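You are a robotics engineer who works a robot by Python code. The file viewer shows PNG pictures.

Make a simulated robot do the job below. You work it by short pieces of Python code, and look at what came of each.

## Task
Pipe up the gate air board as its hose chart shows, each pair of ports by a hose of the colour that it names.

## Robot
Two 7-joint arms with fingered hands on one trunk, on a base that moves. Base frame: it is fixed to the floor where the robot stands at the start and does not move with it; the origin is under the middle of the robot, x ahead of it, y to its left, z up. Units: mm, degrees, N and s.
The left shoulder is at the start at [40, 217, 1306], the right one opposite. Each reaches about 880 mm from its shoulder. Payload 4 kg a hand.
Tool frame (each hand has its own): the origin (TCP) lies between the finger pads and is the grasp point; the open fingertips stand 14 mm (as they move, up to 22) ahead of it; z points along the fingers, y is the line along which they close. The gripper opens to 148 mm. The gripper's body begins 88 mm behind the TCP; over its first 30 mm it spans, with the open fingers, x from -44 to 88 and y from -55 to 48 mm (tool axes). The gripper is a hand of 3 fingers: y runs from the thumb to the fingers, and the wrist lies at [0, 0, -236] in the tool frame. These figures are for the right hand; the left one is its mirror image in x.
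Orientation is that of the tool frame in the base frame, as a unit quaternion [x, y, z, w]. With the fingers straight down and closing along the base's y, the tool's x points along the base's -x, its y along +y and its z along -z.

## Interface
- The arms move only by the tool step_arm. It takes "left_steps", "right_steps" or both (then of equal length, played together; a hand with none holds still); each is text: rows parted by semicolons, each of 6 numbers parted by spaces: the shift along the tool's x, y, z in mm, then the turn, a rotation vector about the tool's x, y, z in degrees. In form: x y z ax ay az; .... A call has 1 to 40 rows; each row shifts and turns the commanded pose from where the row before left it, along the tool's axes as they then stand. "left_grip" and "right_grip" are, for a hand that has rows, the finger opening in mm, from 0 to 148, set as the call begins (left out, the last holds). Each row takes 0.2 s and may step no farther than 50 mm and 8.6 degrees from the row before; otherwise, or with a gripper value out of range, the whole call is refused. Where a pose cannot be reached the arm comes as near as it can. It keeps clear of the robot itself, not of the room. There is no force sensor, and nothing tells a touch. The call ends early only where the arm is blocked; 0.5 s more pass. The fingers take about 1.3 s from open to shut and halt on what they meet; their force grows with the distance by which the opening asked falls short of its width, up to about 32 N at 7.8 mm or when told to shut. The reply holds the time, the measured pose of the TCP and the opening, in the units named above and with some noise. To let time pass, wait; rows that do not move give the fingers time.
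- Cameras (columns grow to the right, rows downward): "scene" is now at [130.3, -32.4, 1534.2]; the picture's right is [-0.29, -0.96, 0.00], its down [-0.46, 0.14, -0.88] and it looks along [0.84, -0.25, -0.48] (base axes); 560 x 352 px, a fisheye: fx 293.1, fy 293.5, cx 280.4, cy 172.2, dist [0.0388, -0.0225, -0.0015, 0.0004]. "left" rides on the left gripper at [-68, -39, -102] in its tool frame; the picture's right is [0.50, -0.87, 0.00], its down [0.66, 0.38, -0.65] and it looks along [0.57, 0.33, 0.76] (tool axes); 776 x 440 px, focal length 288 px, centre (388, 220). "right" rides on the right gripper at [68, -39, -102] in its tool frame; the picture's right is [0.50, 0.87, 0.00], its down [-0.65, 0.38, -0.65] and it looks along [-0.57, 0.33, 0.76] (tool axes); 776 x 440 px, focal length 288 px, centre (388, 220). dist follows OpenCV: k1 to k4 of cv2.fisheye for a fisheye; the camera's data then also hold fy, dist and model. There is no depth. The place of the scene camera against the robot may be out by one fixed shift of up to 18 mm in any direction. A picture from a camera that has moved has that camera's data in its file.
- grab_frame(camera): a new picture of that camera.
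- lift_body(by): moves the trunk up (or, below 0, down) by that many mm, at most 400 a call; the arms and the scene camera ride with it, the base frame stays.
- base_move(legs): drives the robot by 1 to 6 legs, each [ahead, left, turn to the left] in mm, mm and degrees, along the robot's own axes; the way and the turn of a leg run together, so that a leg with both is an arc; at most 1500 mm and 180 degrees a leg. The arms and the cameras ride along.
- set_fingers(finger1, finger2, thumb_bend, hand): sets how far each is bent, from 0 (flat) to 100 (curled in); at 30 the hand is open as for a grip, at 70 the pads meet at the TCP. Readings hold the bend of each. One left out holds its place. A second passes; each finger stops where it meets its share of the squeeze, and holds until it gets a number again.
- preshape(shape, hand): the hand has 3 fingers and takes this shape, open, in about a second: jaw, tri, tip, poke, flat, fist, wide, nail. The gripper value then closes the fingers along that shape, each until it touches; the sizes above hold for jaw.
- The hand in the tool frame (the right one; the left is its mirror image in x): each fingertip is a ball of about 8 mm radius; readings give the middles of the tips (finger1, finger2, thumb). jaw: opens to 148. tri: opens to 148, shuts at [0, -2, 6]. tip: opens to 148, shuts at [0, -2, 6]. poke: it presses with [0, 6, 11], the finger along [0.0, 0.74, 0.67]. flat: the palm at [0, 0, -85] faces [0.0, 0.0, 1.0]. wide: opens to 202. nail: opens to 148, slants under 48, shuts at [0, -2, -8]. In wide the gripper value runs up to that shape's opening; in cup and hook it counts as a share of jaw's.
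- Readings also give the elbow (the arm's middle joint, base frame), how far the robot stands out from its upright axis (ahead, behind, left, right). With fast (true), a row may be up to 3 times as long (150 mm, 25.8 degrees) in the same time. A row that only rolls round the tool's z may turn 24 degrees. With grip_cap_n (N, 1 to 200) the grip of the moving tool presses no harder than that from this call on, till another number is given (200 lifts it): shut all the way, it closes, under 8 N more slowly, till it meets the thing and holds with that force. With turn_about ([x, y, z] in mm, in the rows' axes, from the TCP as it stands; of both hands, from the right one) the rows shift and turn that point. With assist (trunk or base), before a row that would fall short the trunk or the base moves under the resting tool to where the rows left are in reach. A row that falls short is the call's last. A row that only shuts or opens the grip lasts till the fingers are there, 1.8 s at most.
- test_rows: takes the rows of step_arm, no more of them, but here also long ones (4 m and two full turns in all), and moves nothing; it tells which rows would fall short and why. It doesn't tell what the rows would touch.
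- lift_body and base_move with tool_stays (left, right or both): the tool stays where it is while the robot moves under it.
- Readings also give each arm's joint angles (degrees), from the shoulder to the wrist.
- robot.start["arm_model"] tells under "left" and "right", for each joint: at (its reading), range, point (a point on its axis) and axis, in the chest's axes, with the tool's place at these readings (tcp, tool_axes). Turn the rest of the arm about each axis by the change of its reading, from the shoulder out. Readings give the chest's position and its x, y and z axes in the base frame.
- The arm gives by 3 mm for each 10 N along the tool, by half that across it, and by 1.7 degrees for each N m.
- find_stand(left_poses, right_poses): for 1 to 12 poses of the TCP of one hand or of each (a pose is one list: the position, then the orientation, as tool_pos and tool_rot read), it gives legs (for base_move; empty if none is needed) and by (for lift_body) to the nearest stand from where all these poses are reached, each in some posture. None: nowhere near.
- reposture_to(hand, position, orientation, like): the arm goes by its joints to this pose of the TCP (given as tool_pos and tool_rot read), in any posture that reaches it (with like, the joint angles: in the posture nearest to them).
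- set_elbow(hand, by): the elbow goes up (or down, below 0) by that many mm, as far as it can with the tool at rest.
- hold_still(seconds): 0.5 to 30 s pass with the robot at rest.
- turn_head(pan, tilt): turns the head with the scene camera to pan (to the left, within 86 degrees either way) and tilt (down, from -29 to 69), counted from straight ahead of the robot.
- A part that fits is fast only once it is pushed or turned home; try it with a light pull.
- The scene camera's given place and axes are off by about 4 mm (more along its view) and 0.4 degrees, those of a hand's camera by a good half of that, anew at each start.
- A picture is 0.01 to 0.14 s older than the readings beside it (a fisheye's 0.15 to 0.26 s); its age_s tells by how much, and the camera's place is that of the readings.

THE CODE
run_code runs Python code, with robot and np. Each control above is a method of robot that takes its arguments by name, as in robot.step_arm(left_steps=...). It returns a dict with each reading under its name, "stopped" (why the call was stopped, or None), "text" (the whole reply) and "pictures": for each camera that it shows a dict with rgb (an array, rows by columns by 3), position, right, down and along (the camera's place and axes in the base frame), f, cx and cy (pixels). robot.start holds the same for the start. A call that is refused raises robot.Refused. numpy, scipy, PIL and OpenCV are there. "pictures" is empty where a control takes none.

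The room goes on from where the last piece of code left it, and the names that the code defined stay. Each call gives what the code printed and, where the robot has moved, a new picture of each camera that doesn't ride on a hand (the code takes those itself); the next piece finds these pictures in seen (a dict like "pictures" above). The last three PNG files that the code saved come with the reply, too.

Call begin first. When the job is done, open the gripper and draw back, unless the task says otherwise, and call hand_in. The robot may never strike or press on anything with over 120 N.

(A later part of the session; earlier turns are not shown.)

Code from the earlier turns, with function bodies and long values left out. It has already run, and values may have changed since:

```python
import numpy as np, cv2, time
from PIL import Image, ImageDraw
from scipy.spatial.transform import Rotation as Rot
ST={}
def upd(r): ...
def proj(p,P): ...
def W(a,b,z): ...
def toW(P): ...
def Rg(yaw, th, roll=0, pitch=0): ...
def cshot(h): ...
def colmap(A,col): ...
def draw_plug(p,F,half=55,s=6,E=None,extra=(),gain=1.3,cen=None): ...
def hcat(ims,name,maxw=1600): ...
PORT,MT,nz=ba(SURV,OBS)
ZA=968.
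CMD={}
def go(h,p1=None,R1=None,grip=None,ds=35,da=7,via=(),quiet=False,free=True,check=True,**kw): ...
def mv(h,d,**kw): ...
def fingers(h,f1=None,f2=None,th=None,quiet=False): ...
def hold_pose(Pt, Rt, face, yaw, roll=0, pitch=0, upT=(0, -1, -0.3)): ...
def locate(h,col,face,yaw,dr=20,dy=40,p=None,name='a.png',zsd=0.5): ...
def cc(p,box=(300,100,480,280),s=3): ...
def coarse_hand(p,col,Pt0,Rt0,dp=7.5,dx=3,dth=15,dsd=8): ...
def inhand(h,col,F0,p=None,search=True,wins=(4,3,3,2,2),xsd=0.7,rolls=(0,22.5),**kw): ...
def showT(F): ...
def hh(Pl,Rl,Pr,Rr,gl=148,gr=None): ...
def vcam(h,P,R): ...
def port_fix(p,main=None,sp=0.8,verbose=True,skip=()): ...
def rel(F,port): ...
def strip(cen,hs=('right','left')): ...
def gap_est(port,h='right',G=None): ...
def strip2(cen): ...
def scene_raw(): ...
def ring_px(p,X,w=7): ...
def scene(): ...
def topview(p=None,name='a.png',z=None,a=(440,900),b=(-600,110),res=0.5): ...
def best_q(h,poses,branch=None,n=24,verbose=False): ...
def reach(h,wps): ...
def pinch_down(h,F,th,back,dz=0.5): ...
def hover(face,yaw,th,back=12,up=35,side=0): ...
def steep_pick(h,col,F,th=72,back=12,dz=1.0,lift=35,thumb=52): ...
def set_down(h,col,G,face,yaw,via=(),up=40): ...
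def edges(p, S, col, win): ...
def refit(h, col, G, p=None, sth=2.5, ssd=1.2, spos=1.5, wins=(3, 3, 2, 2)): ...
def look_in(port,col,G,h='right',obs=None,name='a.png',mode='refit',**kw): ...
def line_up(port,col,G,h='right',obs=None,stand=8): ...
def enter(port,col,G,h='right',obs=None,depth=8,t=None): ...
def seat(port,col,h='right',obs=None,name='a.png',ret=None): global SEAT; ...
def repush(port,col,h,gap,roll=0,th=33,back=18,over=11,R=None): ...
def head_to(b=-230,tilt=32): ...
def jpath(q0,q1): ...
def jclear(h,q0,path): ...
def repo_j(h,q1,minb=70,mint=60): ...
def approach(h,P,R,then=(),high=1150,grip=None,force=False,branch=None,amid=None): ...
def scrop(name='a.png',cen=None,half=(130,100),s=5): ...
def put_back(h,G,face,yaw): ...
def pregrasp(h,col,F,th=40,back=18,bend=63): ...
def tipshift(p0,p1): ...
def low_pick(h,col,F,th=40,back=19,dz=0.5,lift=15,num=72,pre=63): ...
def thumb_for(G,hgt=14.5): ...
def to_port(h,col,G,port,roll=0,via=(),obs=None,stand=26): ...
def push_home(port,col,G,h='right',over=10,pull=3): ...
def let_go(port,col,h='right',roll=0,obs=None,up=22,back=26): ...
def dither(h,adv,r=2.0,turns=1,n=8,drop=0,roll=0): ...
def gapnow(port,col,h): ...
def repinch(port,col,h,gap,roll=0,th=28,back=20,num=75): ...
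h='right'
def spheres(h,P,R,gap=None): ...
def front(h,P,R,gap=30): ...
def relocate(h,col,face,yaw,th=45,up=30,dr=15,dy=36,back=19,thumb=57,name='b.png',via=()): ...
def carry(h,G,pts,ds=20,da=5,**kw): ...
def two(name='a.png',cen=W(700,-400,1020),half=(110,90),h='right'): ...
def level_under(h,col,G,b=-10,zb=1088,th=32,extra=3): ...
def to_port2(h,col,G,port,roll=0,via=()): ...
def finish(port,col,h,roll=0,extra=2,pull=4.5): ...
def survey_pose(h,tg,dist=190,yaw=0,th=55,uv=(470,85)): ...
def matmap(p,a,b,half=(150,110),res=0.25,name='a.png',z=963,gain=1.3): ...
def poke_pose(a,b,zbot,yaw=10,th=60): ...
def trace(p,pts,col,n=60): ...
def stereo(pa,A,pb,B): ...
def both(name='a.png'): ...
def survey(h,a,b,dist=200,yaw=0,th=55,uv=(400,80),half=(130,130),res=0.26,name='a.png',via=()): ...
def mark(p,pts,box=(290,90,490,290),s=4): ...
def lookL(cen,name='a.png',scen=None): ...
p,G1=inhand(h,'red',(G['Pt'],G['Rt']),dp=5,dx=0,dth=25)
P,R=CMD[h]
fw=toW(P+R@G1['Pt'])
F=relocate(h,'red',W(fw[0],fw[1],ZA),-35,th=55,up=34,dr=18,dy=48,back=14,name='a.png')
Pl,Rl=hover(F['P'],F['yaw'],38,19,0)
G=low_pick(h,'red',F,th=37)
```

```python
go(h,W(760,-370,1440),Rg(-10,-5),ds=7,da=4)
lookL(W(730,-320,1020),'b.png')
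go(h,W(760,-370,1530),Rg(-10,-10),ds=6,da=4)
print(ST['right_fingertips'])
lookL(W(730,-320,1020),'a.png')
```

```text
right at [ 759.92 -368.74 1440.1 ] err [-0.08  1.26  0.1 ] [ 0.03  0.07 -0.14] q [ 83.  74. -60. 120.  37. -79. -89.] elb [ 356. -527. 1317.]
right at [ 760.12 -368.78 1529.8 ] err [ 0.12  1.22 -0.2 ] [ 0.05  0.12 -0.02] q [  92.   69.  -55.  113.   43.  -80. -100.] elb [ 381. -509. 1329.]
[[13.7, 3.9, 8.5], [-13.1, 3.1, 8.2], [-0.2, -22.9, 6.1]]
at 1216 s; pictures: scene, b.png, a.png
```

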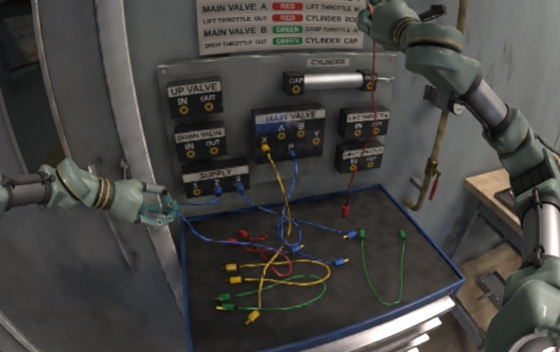

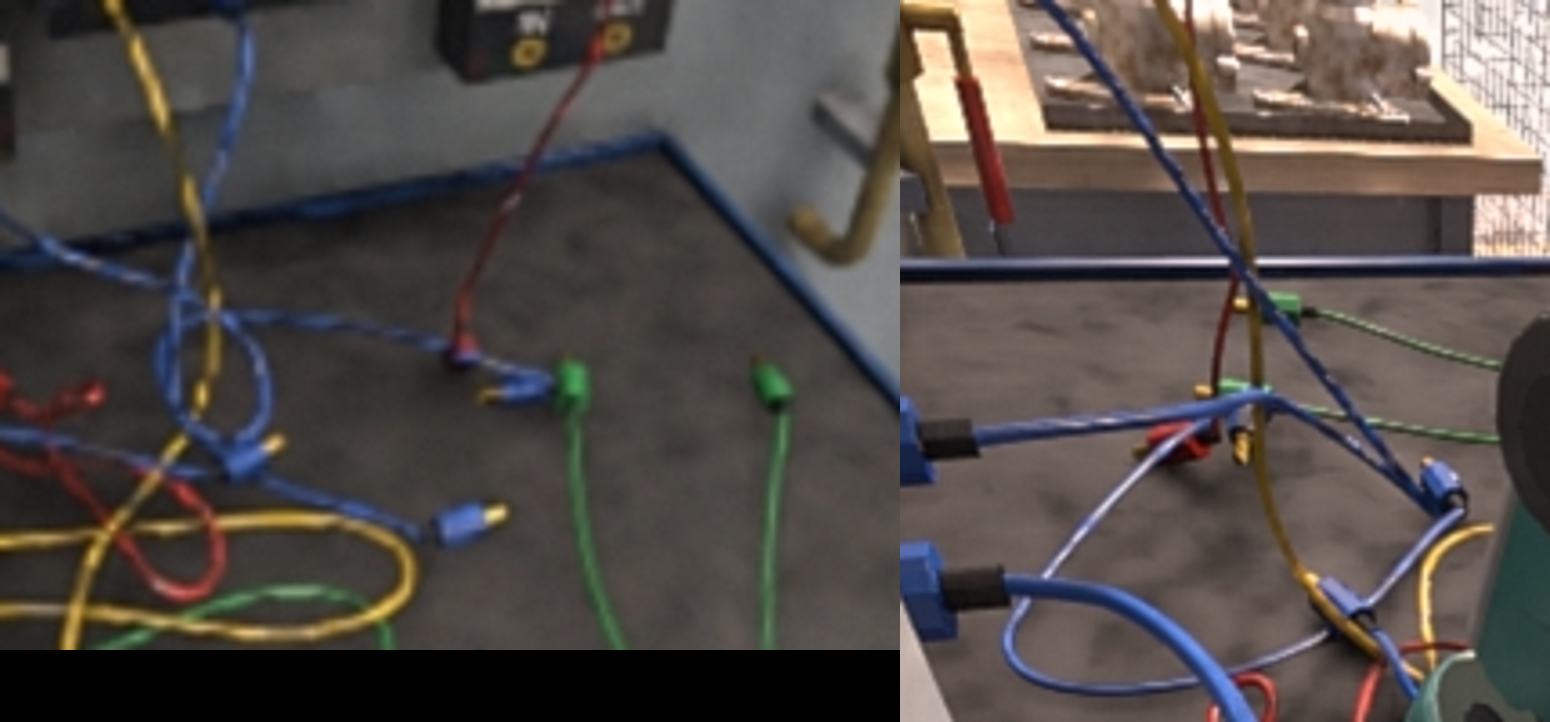

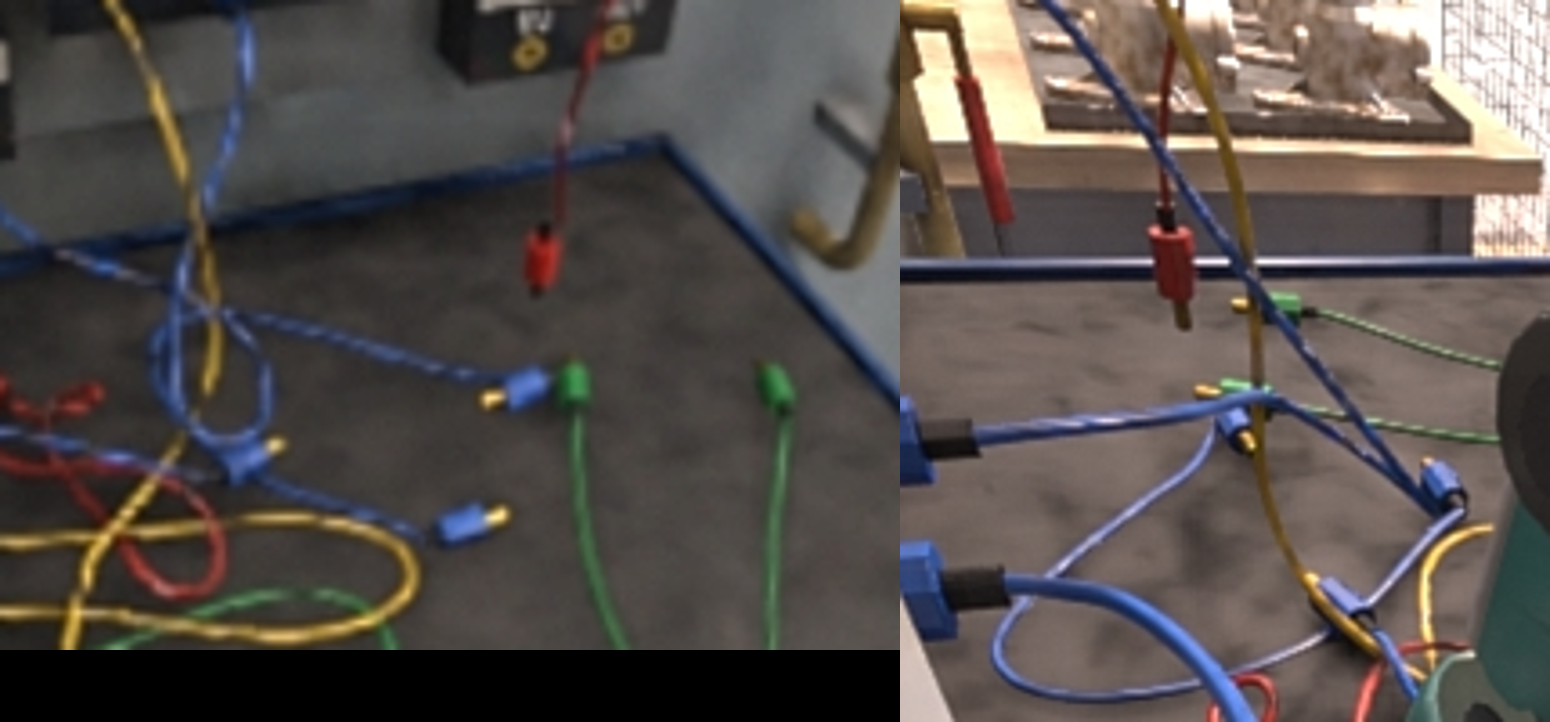

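```python
go(h,W(795,-540,1530),Rg(-10,-10),ds=8,da=4)
upd(robot.hold_still(seconds=2))
go(h,W(795,-540,1490),Rg(-10,-10),ds=6,quiet=True)
scrop('a.png',W(750,-420,1020),half=(90,70),s=4); ims=[Image.open('a.png').copy()]
go(h,W(770,-320,1440),Rg(-5,0),via=[(W(785,-430,1480),None)],ds=10,da=4)
scrop('a.png',W(750,-420,1020),half=(90,70),s=4); ims.append(Image.open('a.png').copy())
hcat(ims,'a.png')
```

```text
right at [ 795.02 -539.87 1530.7 ] err [0.02 0.13 0.7 ] [ 0.05  0.12 -0.02] q [  92.   77.  -56.   86.   48.  -42. -130.] elb [ 338. -532. 1330.]
right at [ 770.25 -318.18 1441.3 ] err [0.25 1.82 1.3 ] [ 0.02  0.11 -0.1 ] q [ 84.  68. -55. 119.  46. -83. -94.] elb [ 392. -503. 1315.]
at 1236 s; pictures: scene, a.png
```

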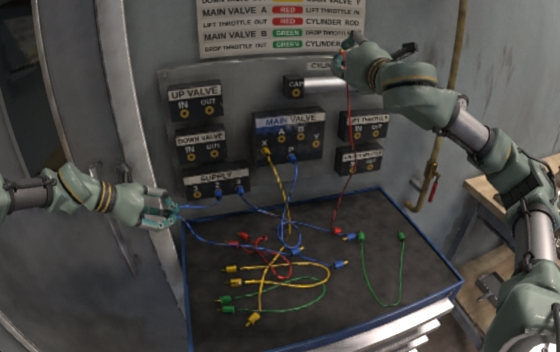

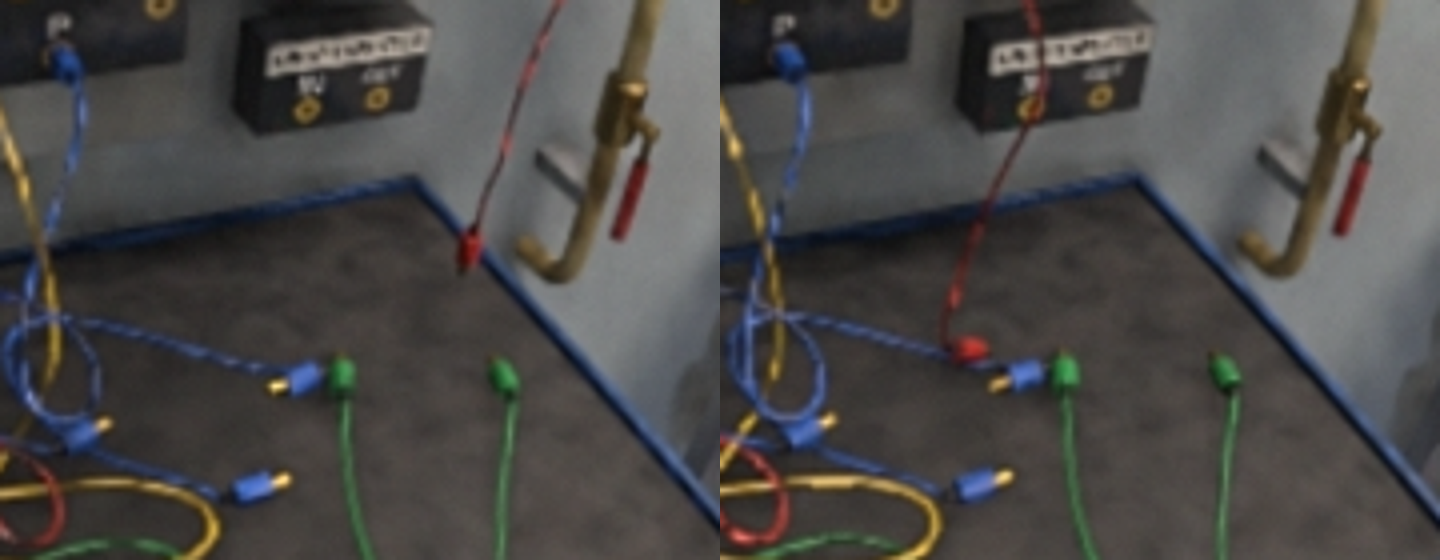

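```python
go(h,W(775,-340,1525),Rg(-10,-10),ds=8,da=4,quiet=True)
go(h,W(810,-540,1525),Rg(-10,-10),ds=8,da=4,quiet=True)
upd(robot.hold_still(seconds=2))
go(h,W(810,-540,1480),Rg(-10,-10),ds=6,quiet=True)
go(h,W(795,-470,1435),Rg(-10,-5),ds=6,quiet=True)
scrop('a.png',W(750,-420,1020),half=(90,70),s=4); ims=[Image.open('a.png').copy()]
go(h,W(765,-340,1320),Rg(-5,10),ds=8,da=4)
scrop('a.png',W(750,-420,1020),half=(90,70),s=4); ims.append(Image.open('a.png').copy())
hcat(ims,'a.png')
```

```text
right at [ 765.1  -338.96 1318.7 ] err [ 0.1   1.04 -1.3 ] [-0.23 -0.02  0.01] q [ 69.  73. -53. 122.  44. -79. -91.] elb [ 358. -521. 1280.]
at 1259 s; pictures: scene, a.png
```

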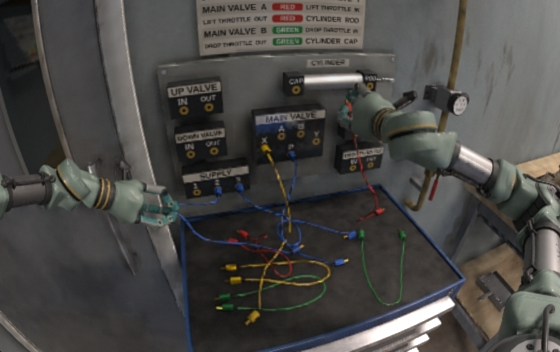

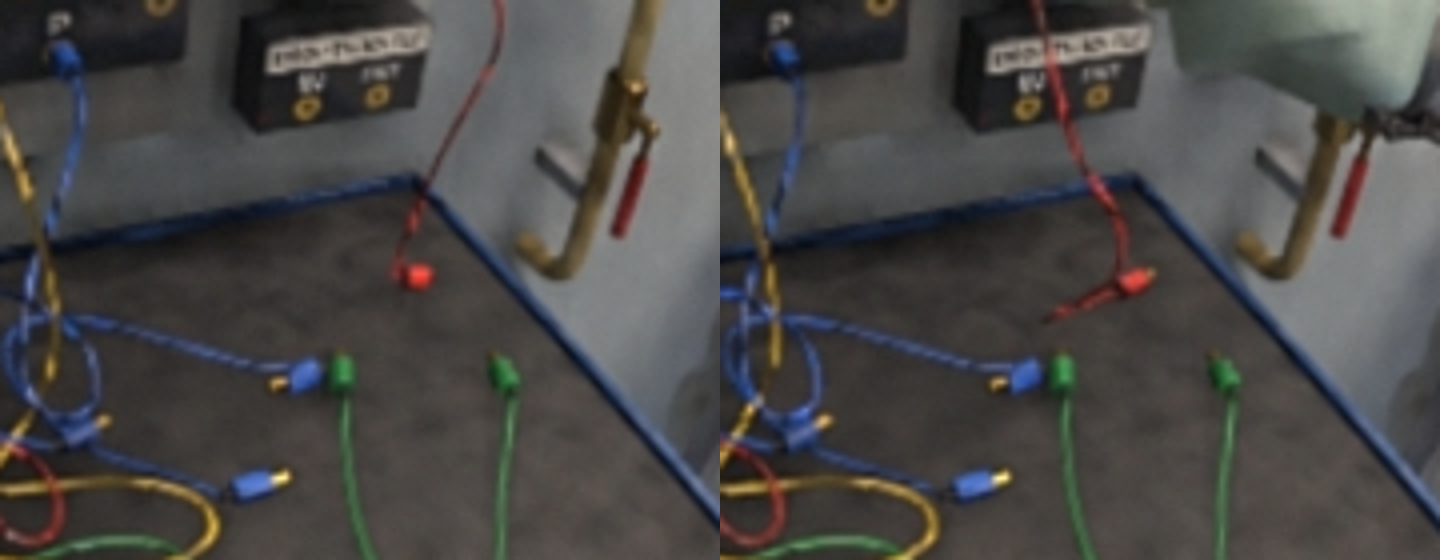

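```python
G2,ok=to_port2(h,'red',G,'A',0,via=[(W(765,-240,1260),0,0)])
```

```text
right at [ 787.48 -197.58 1241.  ] err [1.36 3.28 0.86] [ 0.16 -0.32  0.04] q [  77.   51.  -60.  113.   70. -104.  -86.] elb [ 463. -430. 1268.]
   rings [('UIN', 10.05, 45), ('UOUT', 9.83, 60), ('DOUT', 10.21, 47), ('A', 9.75, 60), ('B', 9.7, 60)] cam fix [ 0.09 -1.45  0.12]
   in tool: face [ 2.22 -4.61 22.32] tip [  3.6  -14.4   32.23] theta 44.7 side 5.6 pinch [-15.75  -1.11   4.81] n 57 31 med 0.21 sd [0.38 0.36 0.45 3.66 0.68 0.59]
   tip-port [-25.88  -1.11   5.12] yaw -6.2 pitch 12.2
!! check: angle 13.66592527042732 n 57
at 1262 s; pictures: scene, a.png
```

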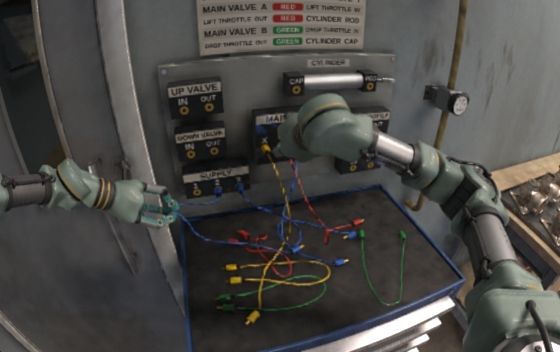

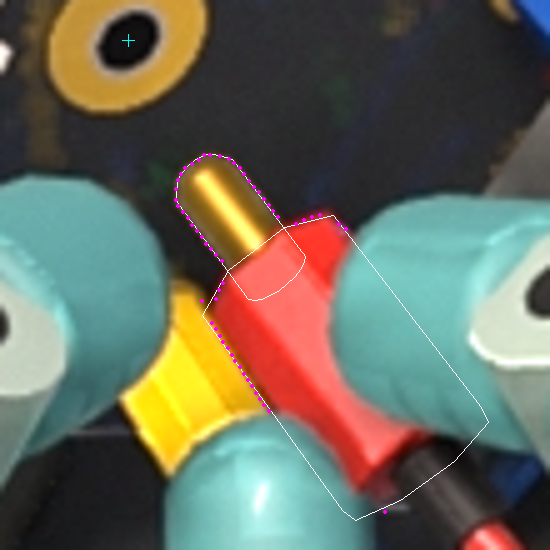

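```python
def plain_fit(h,col,G,d=(-5,-25,35),dth=15):
    mv(h,d,ds=12,quiet=True,free=False)
    p,G1=inhand(h,col,(G['Pt'],G['Rt']),dp=4,dx=0,dth=dth,dsd=5); showT(G1); G1['im']=draw_plug(p,G1,55,5,G1['E'][0],gain=1.5)
    print(ST[h+'_fingertips']); return G1
G1=plain_fit(h,'red',G,(-5,-30,30)); G1['im'].save('a.png')
```

```text
in tool: face [ 1.47 -4.13 24.48] tip [  2.58 -14.13  34.22] theta 45.7 side 4.5 pinch [-16.76  -2.83   6.54] n 26 2 med 0.02 sd [0.38 0.63 0.84 2.85 2.97 0.49]
[[12.3, 4.3, 7.7], [-10.8, 1.5, 7.7], [-0.2, -22.9, 6.1]]
at 1264 s; pictures: scene, a.png
```

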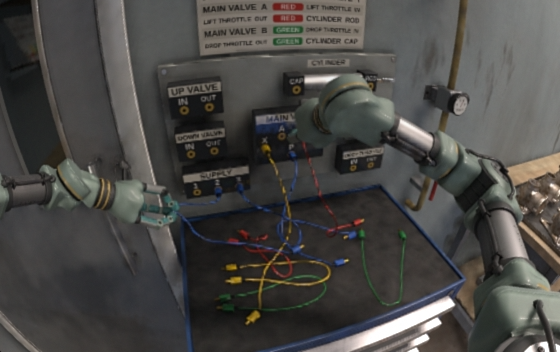

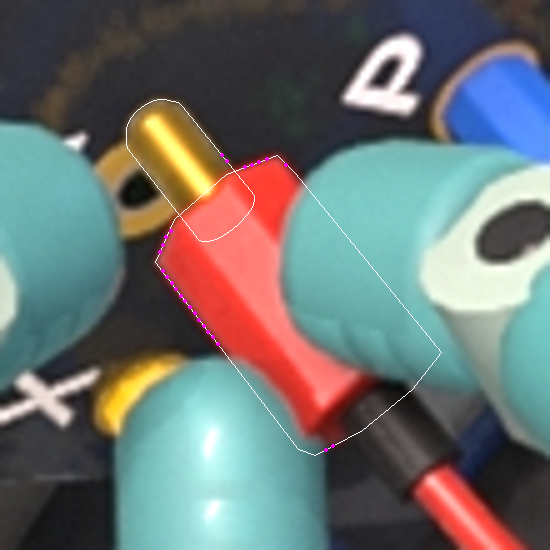

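```python
G1=plain_fit(h,'red',G1,(0,-5,22),dth=5); G1['im'].save('a.png')
```

```text
in tool: face [ 1.62 -4.22 24.24] tip [  2.74 -14.25  33.94] theta 46.0 side 4.6 pinch [-16.63  -2.67   6.43] n 56 32 med 0.11 sd [0.28 0.28 0.36 3.48 0.63 0.45]
[[12.3, 4.3, 7.7], [-10.8, 1.5, 7.7], [-0.2, -22.9, 6.1]]
at 1266 s; pictures: scene, a.png
```

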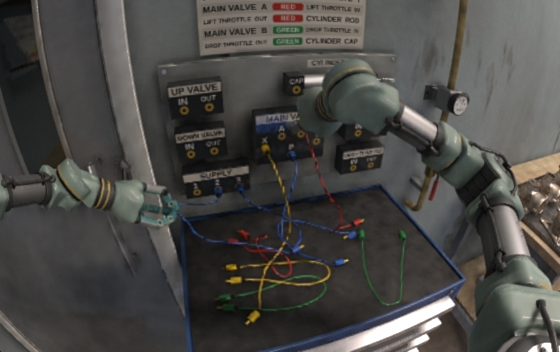

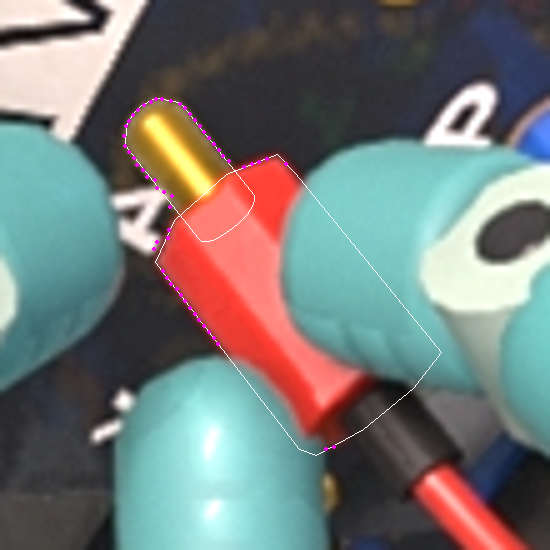

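```python
def stand_at(h,col,G,port,stand=9,pitch=0,roll=0,via=()):
    P,R=hold_pose(G['Pt'],G['Rt'],PORT[port],0,roll)
    if pitch: R=Rot.from_rotvec(W(0,-1,0)*np.radians(pitch)).as_matrix()@R
    tT=G['Pt']+14*G['Rt'][:,0]; P=PORT[port]+W(-stand,0,0)-R@tT
    go(h,P,R,via=list(via)+[(P+W(-14,0,0),R)],ds=10,da=4)
    G2=look_in(port,col,G,h,None,name=None,mode='keep')
    t=G2['t']
    if np.hypot(t[1],t[2])>1.2:
        mv(h,(0,-t[1],-t[2]),ds=3,free=False,quiet=True); G2=look_in(port,col,G,h,None,name=None,mode='keep')
    return G2
G2=stand_at(h,'red',G1,'A',9,pitch=5)
fingers(h,th=67)
G2b=look_in('A','red',G1,h,None,name=None,mode='keep')
hcat(G2['ims']+G2b['ims'],'a.png')
```

```text
right at [ 806.41 -200.89 1241.6 ] err [ 1.95  1.28 -0.43] [ 0.3  -0.04  0.  ] q [  80.   50.  -58.  102.   81.  -98. -100.] elb [ 468. -426. 1282.]
   rings [('UOUT', 10.02, 45), ('A', 9.7, 57), ('B', 9.64, 60)] cam fix [-0.34 -0.15  0.97]
   tip-port [-7.29  1.72  0.26] yaw 0.1 pitch 5.1
   rings [('A', 9.79, 57), ('B', 9.73, 60)] cam fix [0.24 0.04 1.02]
   tip-port [-7.61  0.24  0.2 ] yaw 0.1 pitch 5.1
right bend [67.0, 68.0, 67.0] tips [[12.3, 4.3, 7.7], [-10.8, 1.5, 7.7], [-0.6, -13.8, 5.8]]
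   rings [('UOUT', 10.08, 45), ('A', 9.77, 57), ('B', 9.73, 60)] cam fix [ 0.25 -0.01  1.11]
   tip-port [-7.64  0.14  0.31] yaw 0.1 pitch 5.1
at 1271 s; pictures: scene, a.png
```

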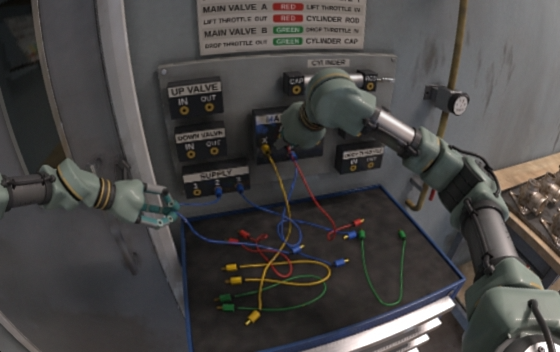

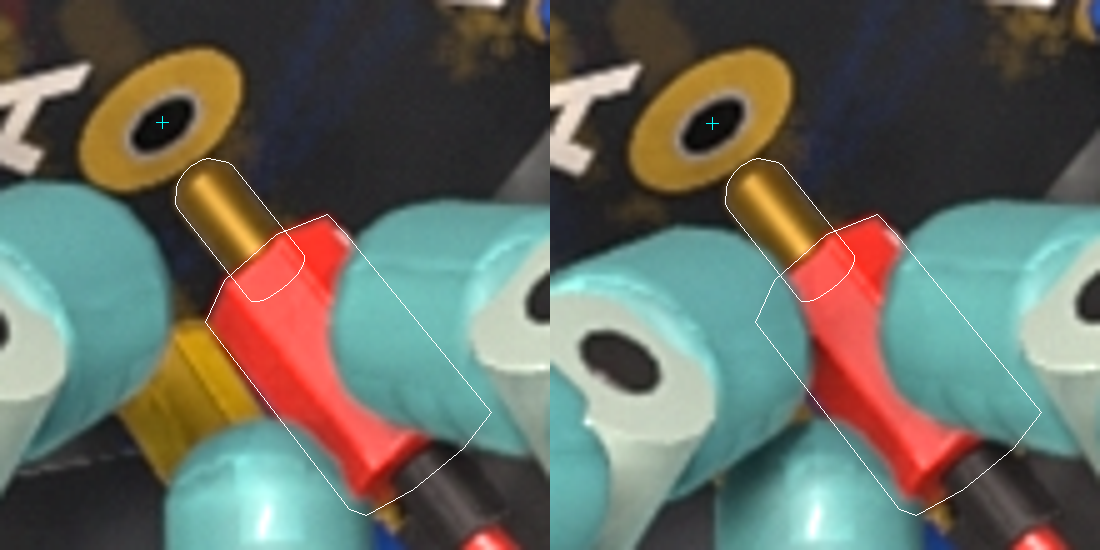

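```python
G3=enter('A','red',G2b,h,depth=6)
print(ST['right_fingertips'])
hcat(G3['ims'],'a.png')
```

```text
right at [ 816.21 -203.34 1243.6 ] err [-2.27  0.43  2.22] [0.33 0.11 0.23] q [  80.   49.  -58.   99.   80.  -97. -103.] elb [ 473. -421. 1282.]
   rings [('B', 9.93, 60)] cam fix [0.69 0.54 0.54]
   tip-port [ 3.68 -0.28  1.34] yaw 0.2 pitch 5.0
[[10.7, 4.8, 8.0], [-11.0, 2.1, 7.4], [-0.6, -13.8, 5.8]]
at 1274 s; pictures: scene, a.png
```

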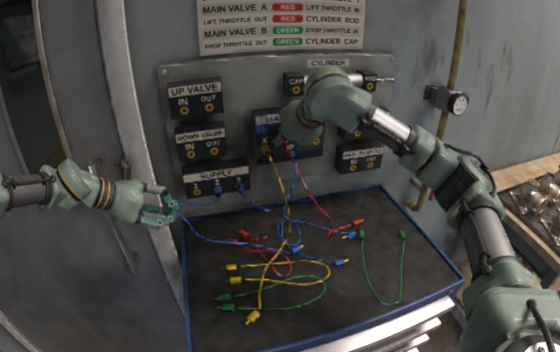

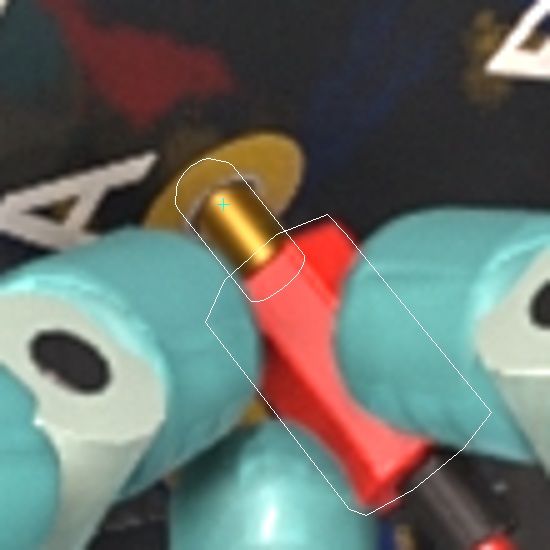

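```python
mv(h,(0,0,1),free=False,quiet=True)
ims=[]
dither(h,3,r=1.2,turns=2); g,im=gapnow('A','red',h); ims.append(im); print('gap',g)
ims.append(mark(cshot(h),[],box=(340,130,440,230),s=4))
hcat(ims,'a.png')
```

```text
seat A right [ 0.61 -0.45  0.16] coarse 7.0 n 25 med 0.39 ['B']
     yield [-0.58  0.84  2.02] [[10.7, 4.8, 8.0], [-10.8, 3.6, 8.1], [-0.6, -13.8, 5.8]]
gap -0.6129898122342164
at 1279 s; pictures: scene, a.png
```

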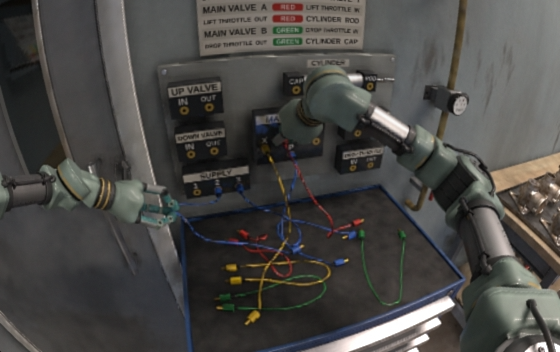

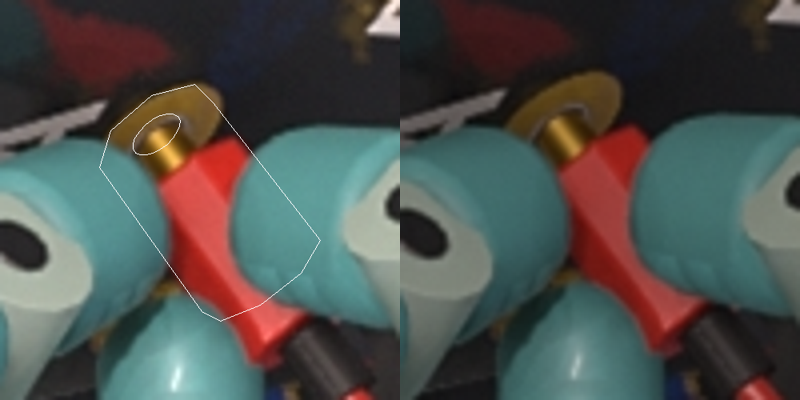

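```python
s=open('lib7.py').read(); i=s.find('def colmap'); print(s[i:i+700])
p=cshot(h); I=np.asarray(p['rgb'])
for X in (PORT['A']+W(0,-7,0),PORT['A']+W(-15,-5,6),PORT['A']+W(-20,0,8)):
    u,v=proj(p,X).astype(int); print(I[v,u],colmap(I[v:v+1,u:u+1],'red'))
```

```text
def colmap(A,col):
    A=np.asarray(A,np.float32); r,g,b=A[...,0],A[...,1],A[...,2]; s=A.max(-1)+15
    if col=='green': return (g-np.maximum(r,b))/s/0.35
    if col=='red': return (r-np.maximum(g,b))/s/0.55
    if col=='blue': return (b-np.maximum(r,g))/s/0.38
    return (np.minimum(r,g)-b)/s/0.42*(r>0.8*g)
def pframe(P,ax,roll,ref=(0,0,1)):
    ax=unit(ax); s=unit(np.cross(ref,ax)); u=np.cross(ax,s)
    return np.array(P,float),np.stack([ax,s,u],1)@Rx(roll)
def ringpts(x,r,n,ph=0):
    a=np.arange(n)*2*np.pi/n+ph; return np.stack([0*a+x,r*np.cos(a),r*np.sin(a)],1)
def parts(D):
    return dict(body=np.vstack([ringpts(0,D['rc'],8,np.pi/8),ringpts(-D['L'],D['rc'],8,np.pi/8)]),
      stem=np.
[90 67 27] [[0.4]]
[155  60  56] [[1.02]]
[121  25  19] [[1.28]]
at 1279 s; pictures: scene
```

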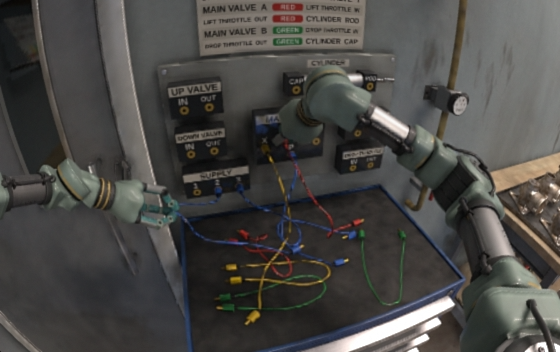

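```python
_colmap0=colmap if '_colmap0' not in globals() else _colmap0
def colmap(A,col):
    if col!='red': return _colmap0(A,col)
    A=np.asarray(A,np.float32); r,g,b=A[...,0],A[...,1],A[...,2]; s=A.max(-1)+15
    return (r-np.maximum(g,b)-1.0*np.maximum(g-b-0.04*r,0))/s/0.48
g,im=gapnow('A','red',h); print(g)
dither(h,2,r=1.2,turns=1); g,im2=gapnow('A','red',h); print('gap',g)
hcat([im,im2],'a.png')
```

```text
seat A right [-8.55 -0.43 -0.35] coarse 7.0 n 19 med 0.26 ['B']
     yield [-0.58  0.84  2.02] [[10.7, 4.8, 8.0], [-10.8, 3.6, 8.1], [-0.6, -13.8, 5.8]]
8.545588796335194
  seat A right [-7.83 -0.44 -0.34] coarse 6.0 n 18 med 0.25 ['B']
     yield [-1.69  1.16  2.62] [[10.7, 4.8, 8.0], [-10.8, 3.6, 8.1], [-0.6, -13.8, 5.8]]
gap 7.832834856400628
at 1282 s; pictures: scene, a.png
```

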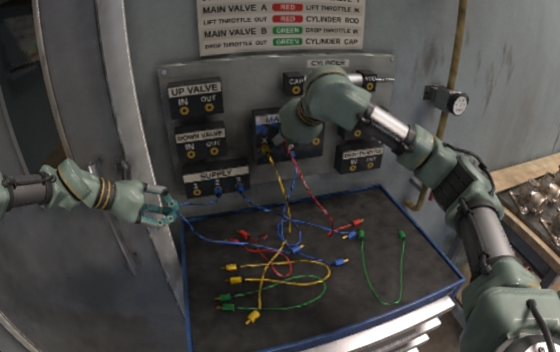

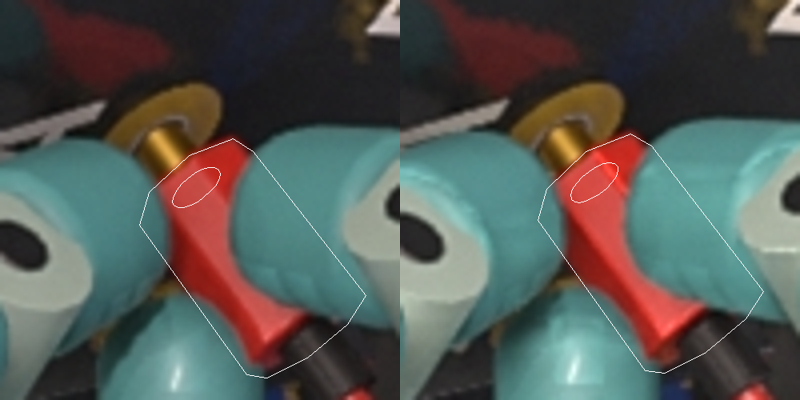

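```python
fingers(h,61,61,62,quiet=True)
mv(h,(-8,0,10),ds=4,free=False,quiet=True)
g,im=gapnow('A','red',h); print('gap',g)
assert g and 4<g<10
repinch('A','red',h,g,th=28,back=19)
g2,im2=gapnow('A','red',h)
hcat([im,im2],'a.png')
```

```text
seat A right [-7.33  0.03 -0.14] coarse 5.0 n 61 med 0.09 ['B']
     yield [0.47 0.18 1.52] [[21.1, 12.2, 6.4], [-21.2, 11.9, 6.3], [-0.1, -22.6, 6.2]]
gap 7.326273130064587
right bend [67.0, 68.0, 62.0] tips [[13.2, 4.3, 5.7], [-12.3, 2.8, 5.0], [-0.1, -22.6, 6.2]]
  seat A right [-6.36  0.66  0.32] coarse 8.0 n 24 med 0.18 ['UOUT', 'B']
     yield [-0.12 -0.    0.11] [[14.3, 6.3, 5.9], [-12.6, 3.6, 5.1], [0.0, -11.8, 6.3]]
at 1291 s; pictures: scene, a.png
```

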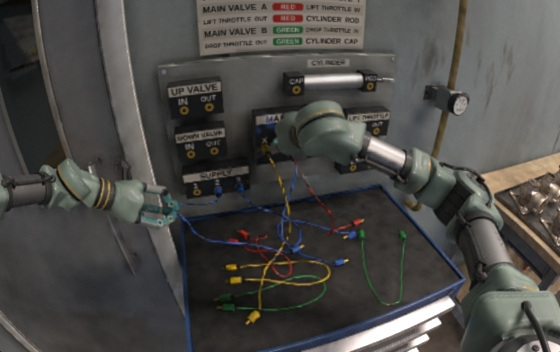

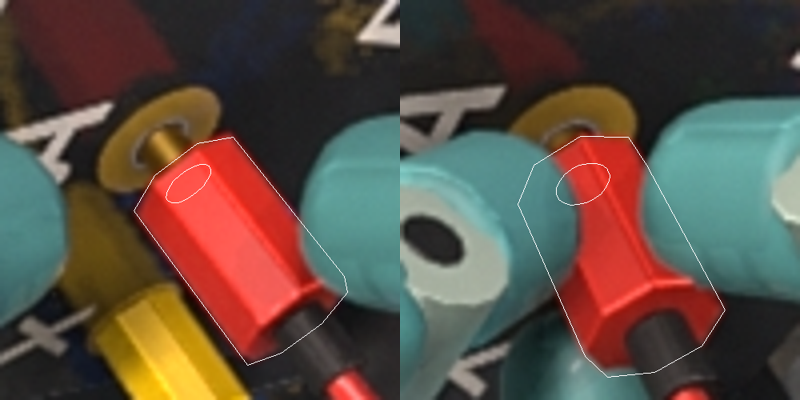

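```python
def push(port,col,h,steps=(6,3,3,3,2),name='a.png'):
    ims=[]
    for adv in steps:
        dither(h,adv,r=2,turns=2); g,im=gapnow(port,col,h); ims.append(im)
        tips=np.array(ST[h+'_fingertips']); xm=(tips[0][0]+tips[1][0])/2
        if g is not None and g<1.3: break
        if abs(tips[0][0]-tips[1][0])<23.5: print('  !! pinch slipping'); break
        if abs(xm)>1.2:
            go(h,CMD[h][0]+CMD[h][1][:,0]*np.clip(xm,-2,2)*0.8,None,free=False,quiet=True)
    hcat(ims[-4:],name); print('gap',g); return g
g=push('A','red',h)
```

```text
seat A right [-4.77  0.36  0.18] coarse 2.0 n 25 med 0.19 ['UOUT', 'B']
     yield [-1.7   0.06  0.21] [[13.8, 7.6, 5.3], [-12.4, 4.0, 4.1], [0.1, -11.3, 3.5]]
  seat A right [-4.    0.34  0.18] coarse 2.0 n 28 med 0.16 ['UOUT', 'B']
     yield [-4.08  1.05  0.11] [[13.9, 9.5, 6.2], [-11.9, 3.4, 3.4], [0.1, -11.3, 3.5]]
  seat A right [-0.49  0.16  0.  ] coarse 0.0 n 23 med 0.16 ['UOUT', 'B']
     yield [-2.72  2.25  0.71] [[13.9, 9.5, 6.2], [-11.7, 2.3, 3.3], [0.3, -12.0, 5.3]]
gap 0.4866612339568126
at 1304 s; pictures: scene, a.png
```

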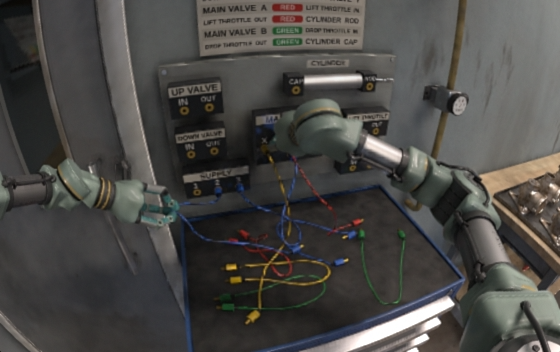

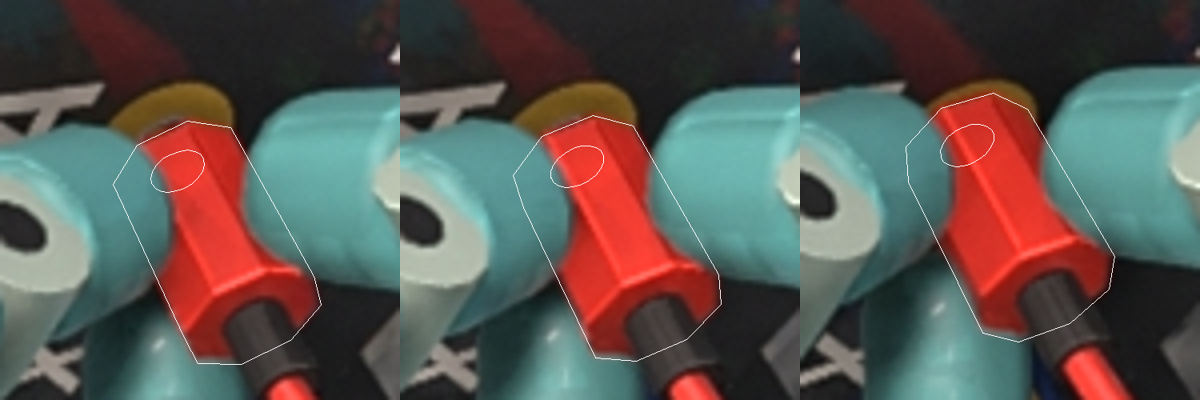

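```python
finish('A','red',h)
```

```text
push yield [-4.07  2.41  1.11]
  seat A right [-0.48  0.17  0.02] coarse 0.0 n 23 med 0.17 ['UOUT', 'B']
     yield [ 1.96  1.25 -0.59] [[13.5, 8.5, 7.1], [-11.1, 1.1, 3.6], [-0.3, -11.1, 4.6]]
  gap under pull 0.47726073823945736
  seat A right [-0.56 -0.12 -0.07] coarse 0.0 n 61 med 0.07 ['B']
at 1313 s; pictures: scene, a.png
```

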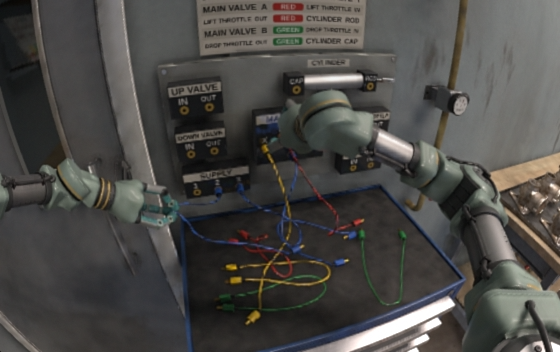

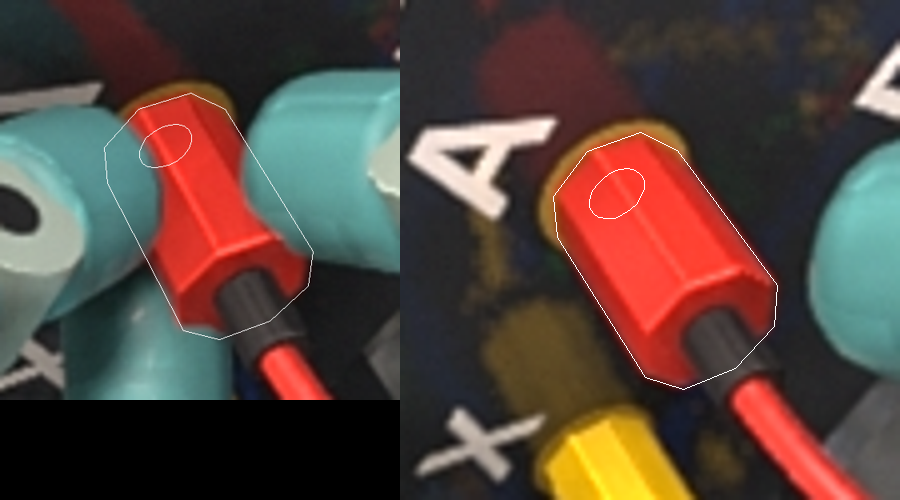

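```python
mv(h,(-70,-20,20),ds=15,quiet=True)
go(h,W(640,-500,1200),Rg(0,40))
p=scene(); topview(p)
```

```text
right at [ 640.67 -499.5  1200.7 ] err [0.67 0.5  0.7 ] [-0.08 -0.24  0.28] q [  63.  105.  -61.  114.   87.  -51. -136.] elb [ 183. -573. 1354.]
at 1318 s; pictures: scene, a.png
```

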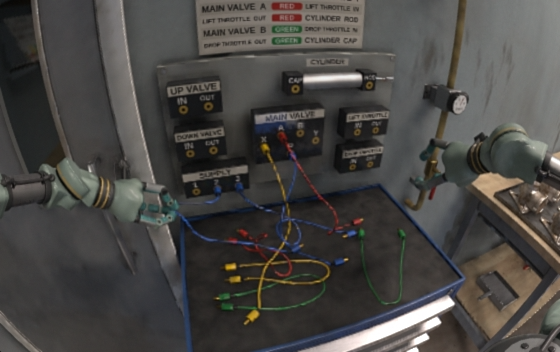

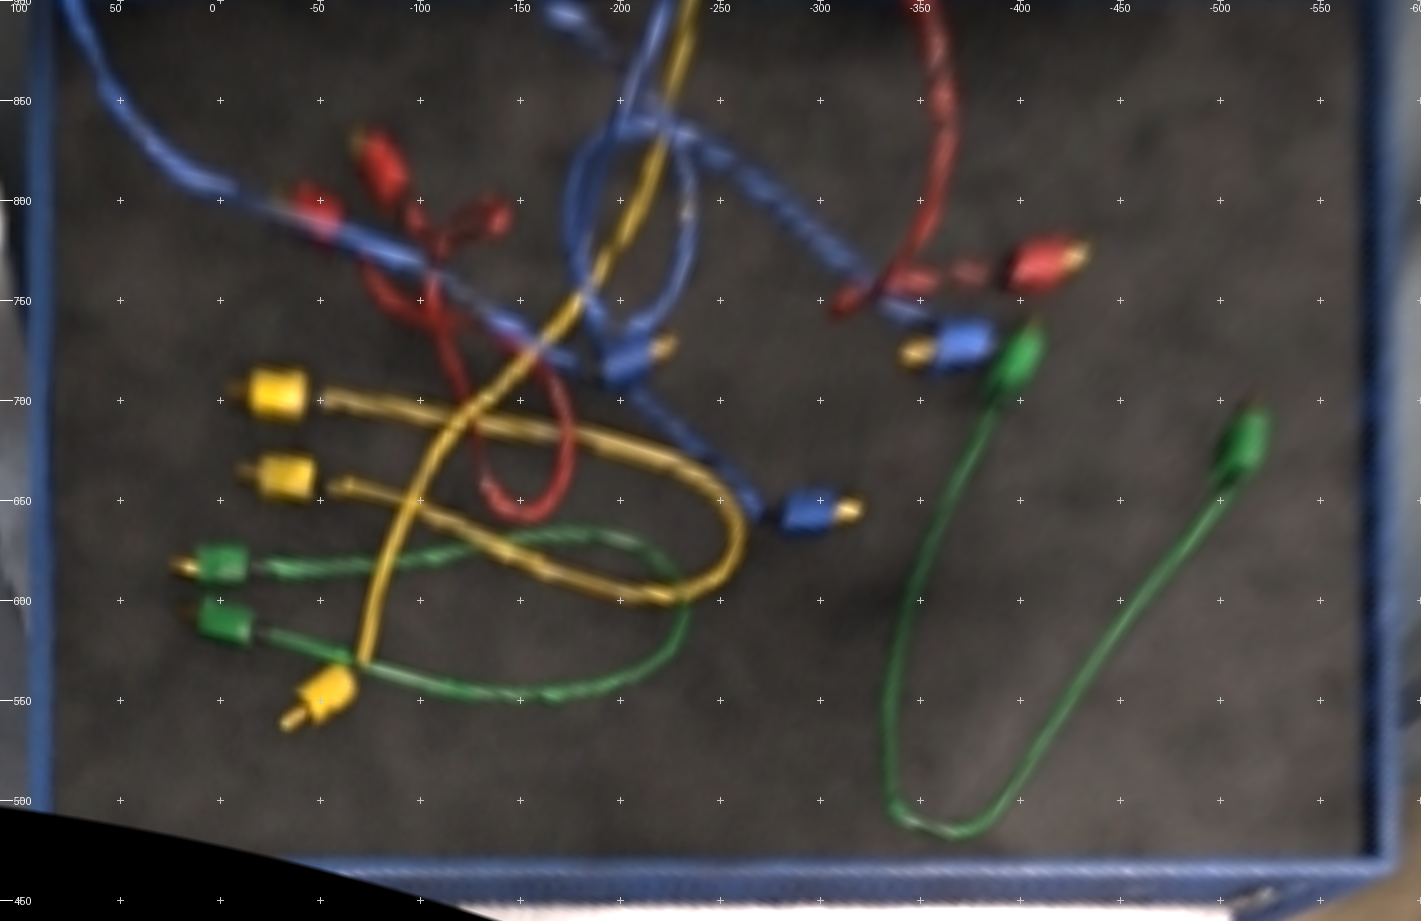

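```python
f0=W(770,-421,ZA)
P,R=hover(f0,-78,66,12,40,side=-8); print(front(h,P,R,40),reach(h,[(W(700,-440,1120),Rg(-40,60)),(P,R),(P-[0,0,40],R)])[:150])
F=relocate(h,'red',f0,-78,th=66,up=40,dr=12,dy=24,back=12,name='a.png',via=[(W(700,-440,1120),Rg(-40,60))])
```

```text
{'hi': 801.4, 'lo': 805.7} every row is in reach
right fingertips at the last pose, as now bent (base frame): [[802.0, -248.0, 966.0], [853.0, -224.0, 967.0], [847.0, -278.0, 98
right at [ 762.04 -419.05 1016.7 ] err [ 0.68 -0.23 -1.46] [-0.09  0.38  0.26] q [  69.   47.  -63.   65.   90. -121.  -40.] elb [ 468. -406. 1227.]
score 1.50 face [ 767.96 -417.48  967.96] yaw -79.5 pitch -0.1 n 73 35 med 0.08 inl 0.84 sd [0.09 0.11 0.16 1.73 0.49 0.32]
at 1323 s; pictures: scene, a.png
```

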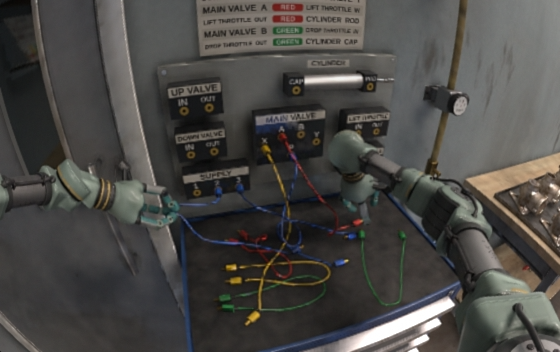

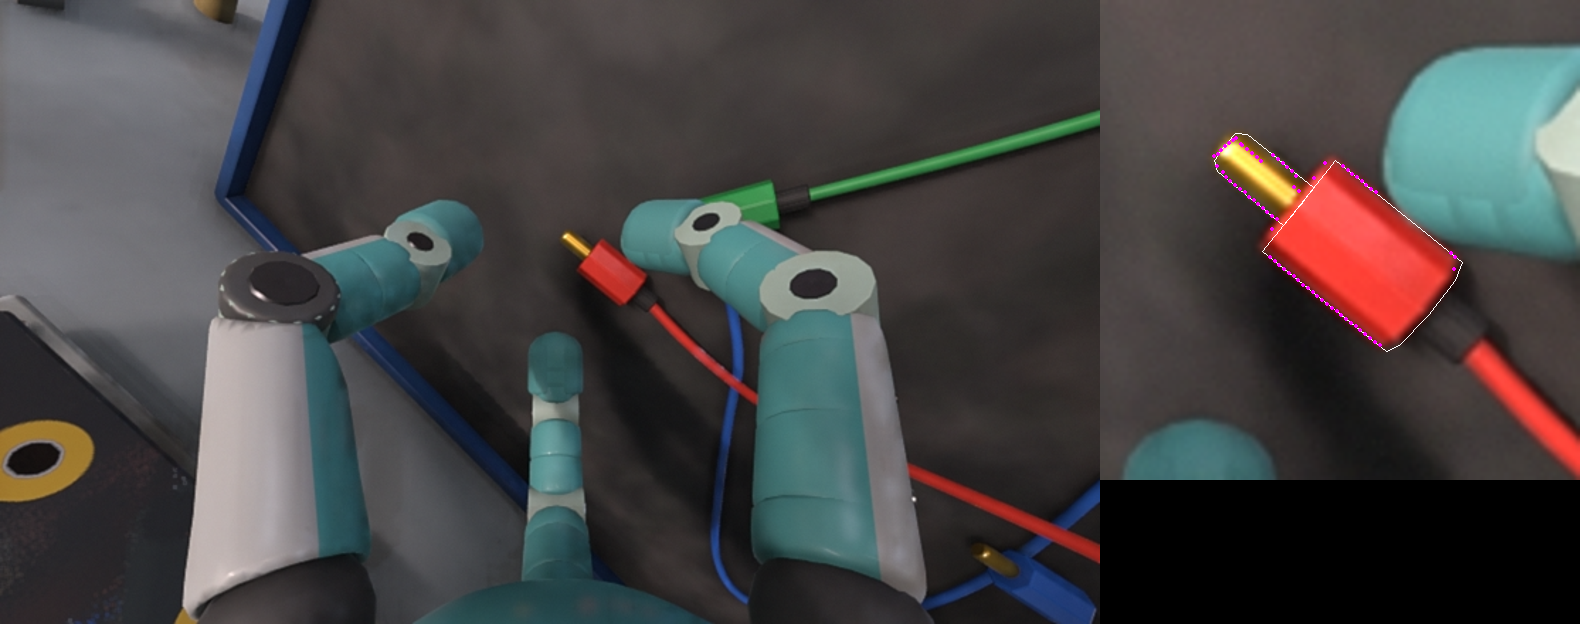

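```python
G=steep_pick(h,'red',F,th=74,back=11,dz=0.8,lift=30)
fs=W(795,-512,ZA)
set_down(h,'red',G,fs,-45,via=[hold_pose(G['Pt'],G['Rt'],W(765,-480,1000),-55)],up=12)
F=relocate(h,'red',fs,-50,th=45,up=30,name='a.png')
```

```text
right at [ 767.75 -416.3   978.9 ] err [ 0.09 -0.4   1.16] [ 0.05 -0.08 -0.26] q [  67.   45.  -60.   54.   90. -112.  -49.] elb [ 475. -396. 1215.]
right bend [66.0, 66.0, 52.0] tips [[12.8, 2.4, 8.6], [-13.8, 4.6, 8.0], [-0.6, -40.4, 6.4]]
   in tool: face [-0.12 -3.58 13.25] tip [ -0.12 -16.6   18.4 ] theta 68.4 side -0.0 pinch [-9.42  0.78  0.95] n 66 42 med 0.14 sd [0.15 0.09 0.28 2.66 0.87 0.24]
right at [ 790.66 -505.44  994.3 ] err [1.55 0.84 1.8 ] [ 0.04  0.09 -0.17] q [  65.   53.  -57.   53.   81.  -92. -100.] elb [ 444. -444. 1224.]
   in tool: face [-0.15 -3.65 13.09] tip [  0.63 -17.07  17.03] theta 73.6 side 3.2 pinch [-9.31  1.02  1.55] n 62 44 med 0.15 sd [0.1  0.12 0.27 2.88 0.7  0.6 ]
right at [ 777.78 -506.32 1010.4 ] err [-1.38 -0.75  0.03] [0.08 0.28 0.13] q [ 56.  60. -61.  79.  57. -92. -70.] elb [ 403. -473. 1210.]
score 0.37 face [ 784.23 -491.21  967.99] yaw -76.9 pitch -0.0 n 53 14 med 0.06 inl 0.94 sd [2.15 4.52 0.16 1.21 0.5  0.39]
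at 1340 s; pictures: scene, b.png, a.png
```

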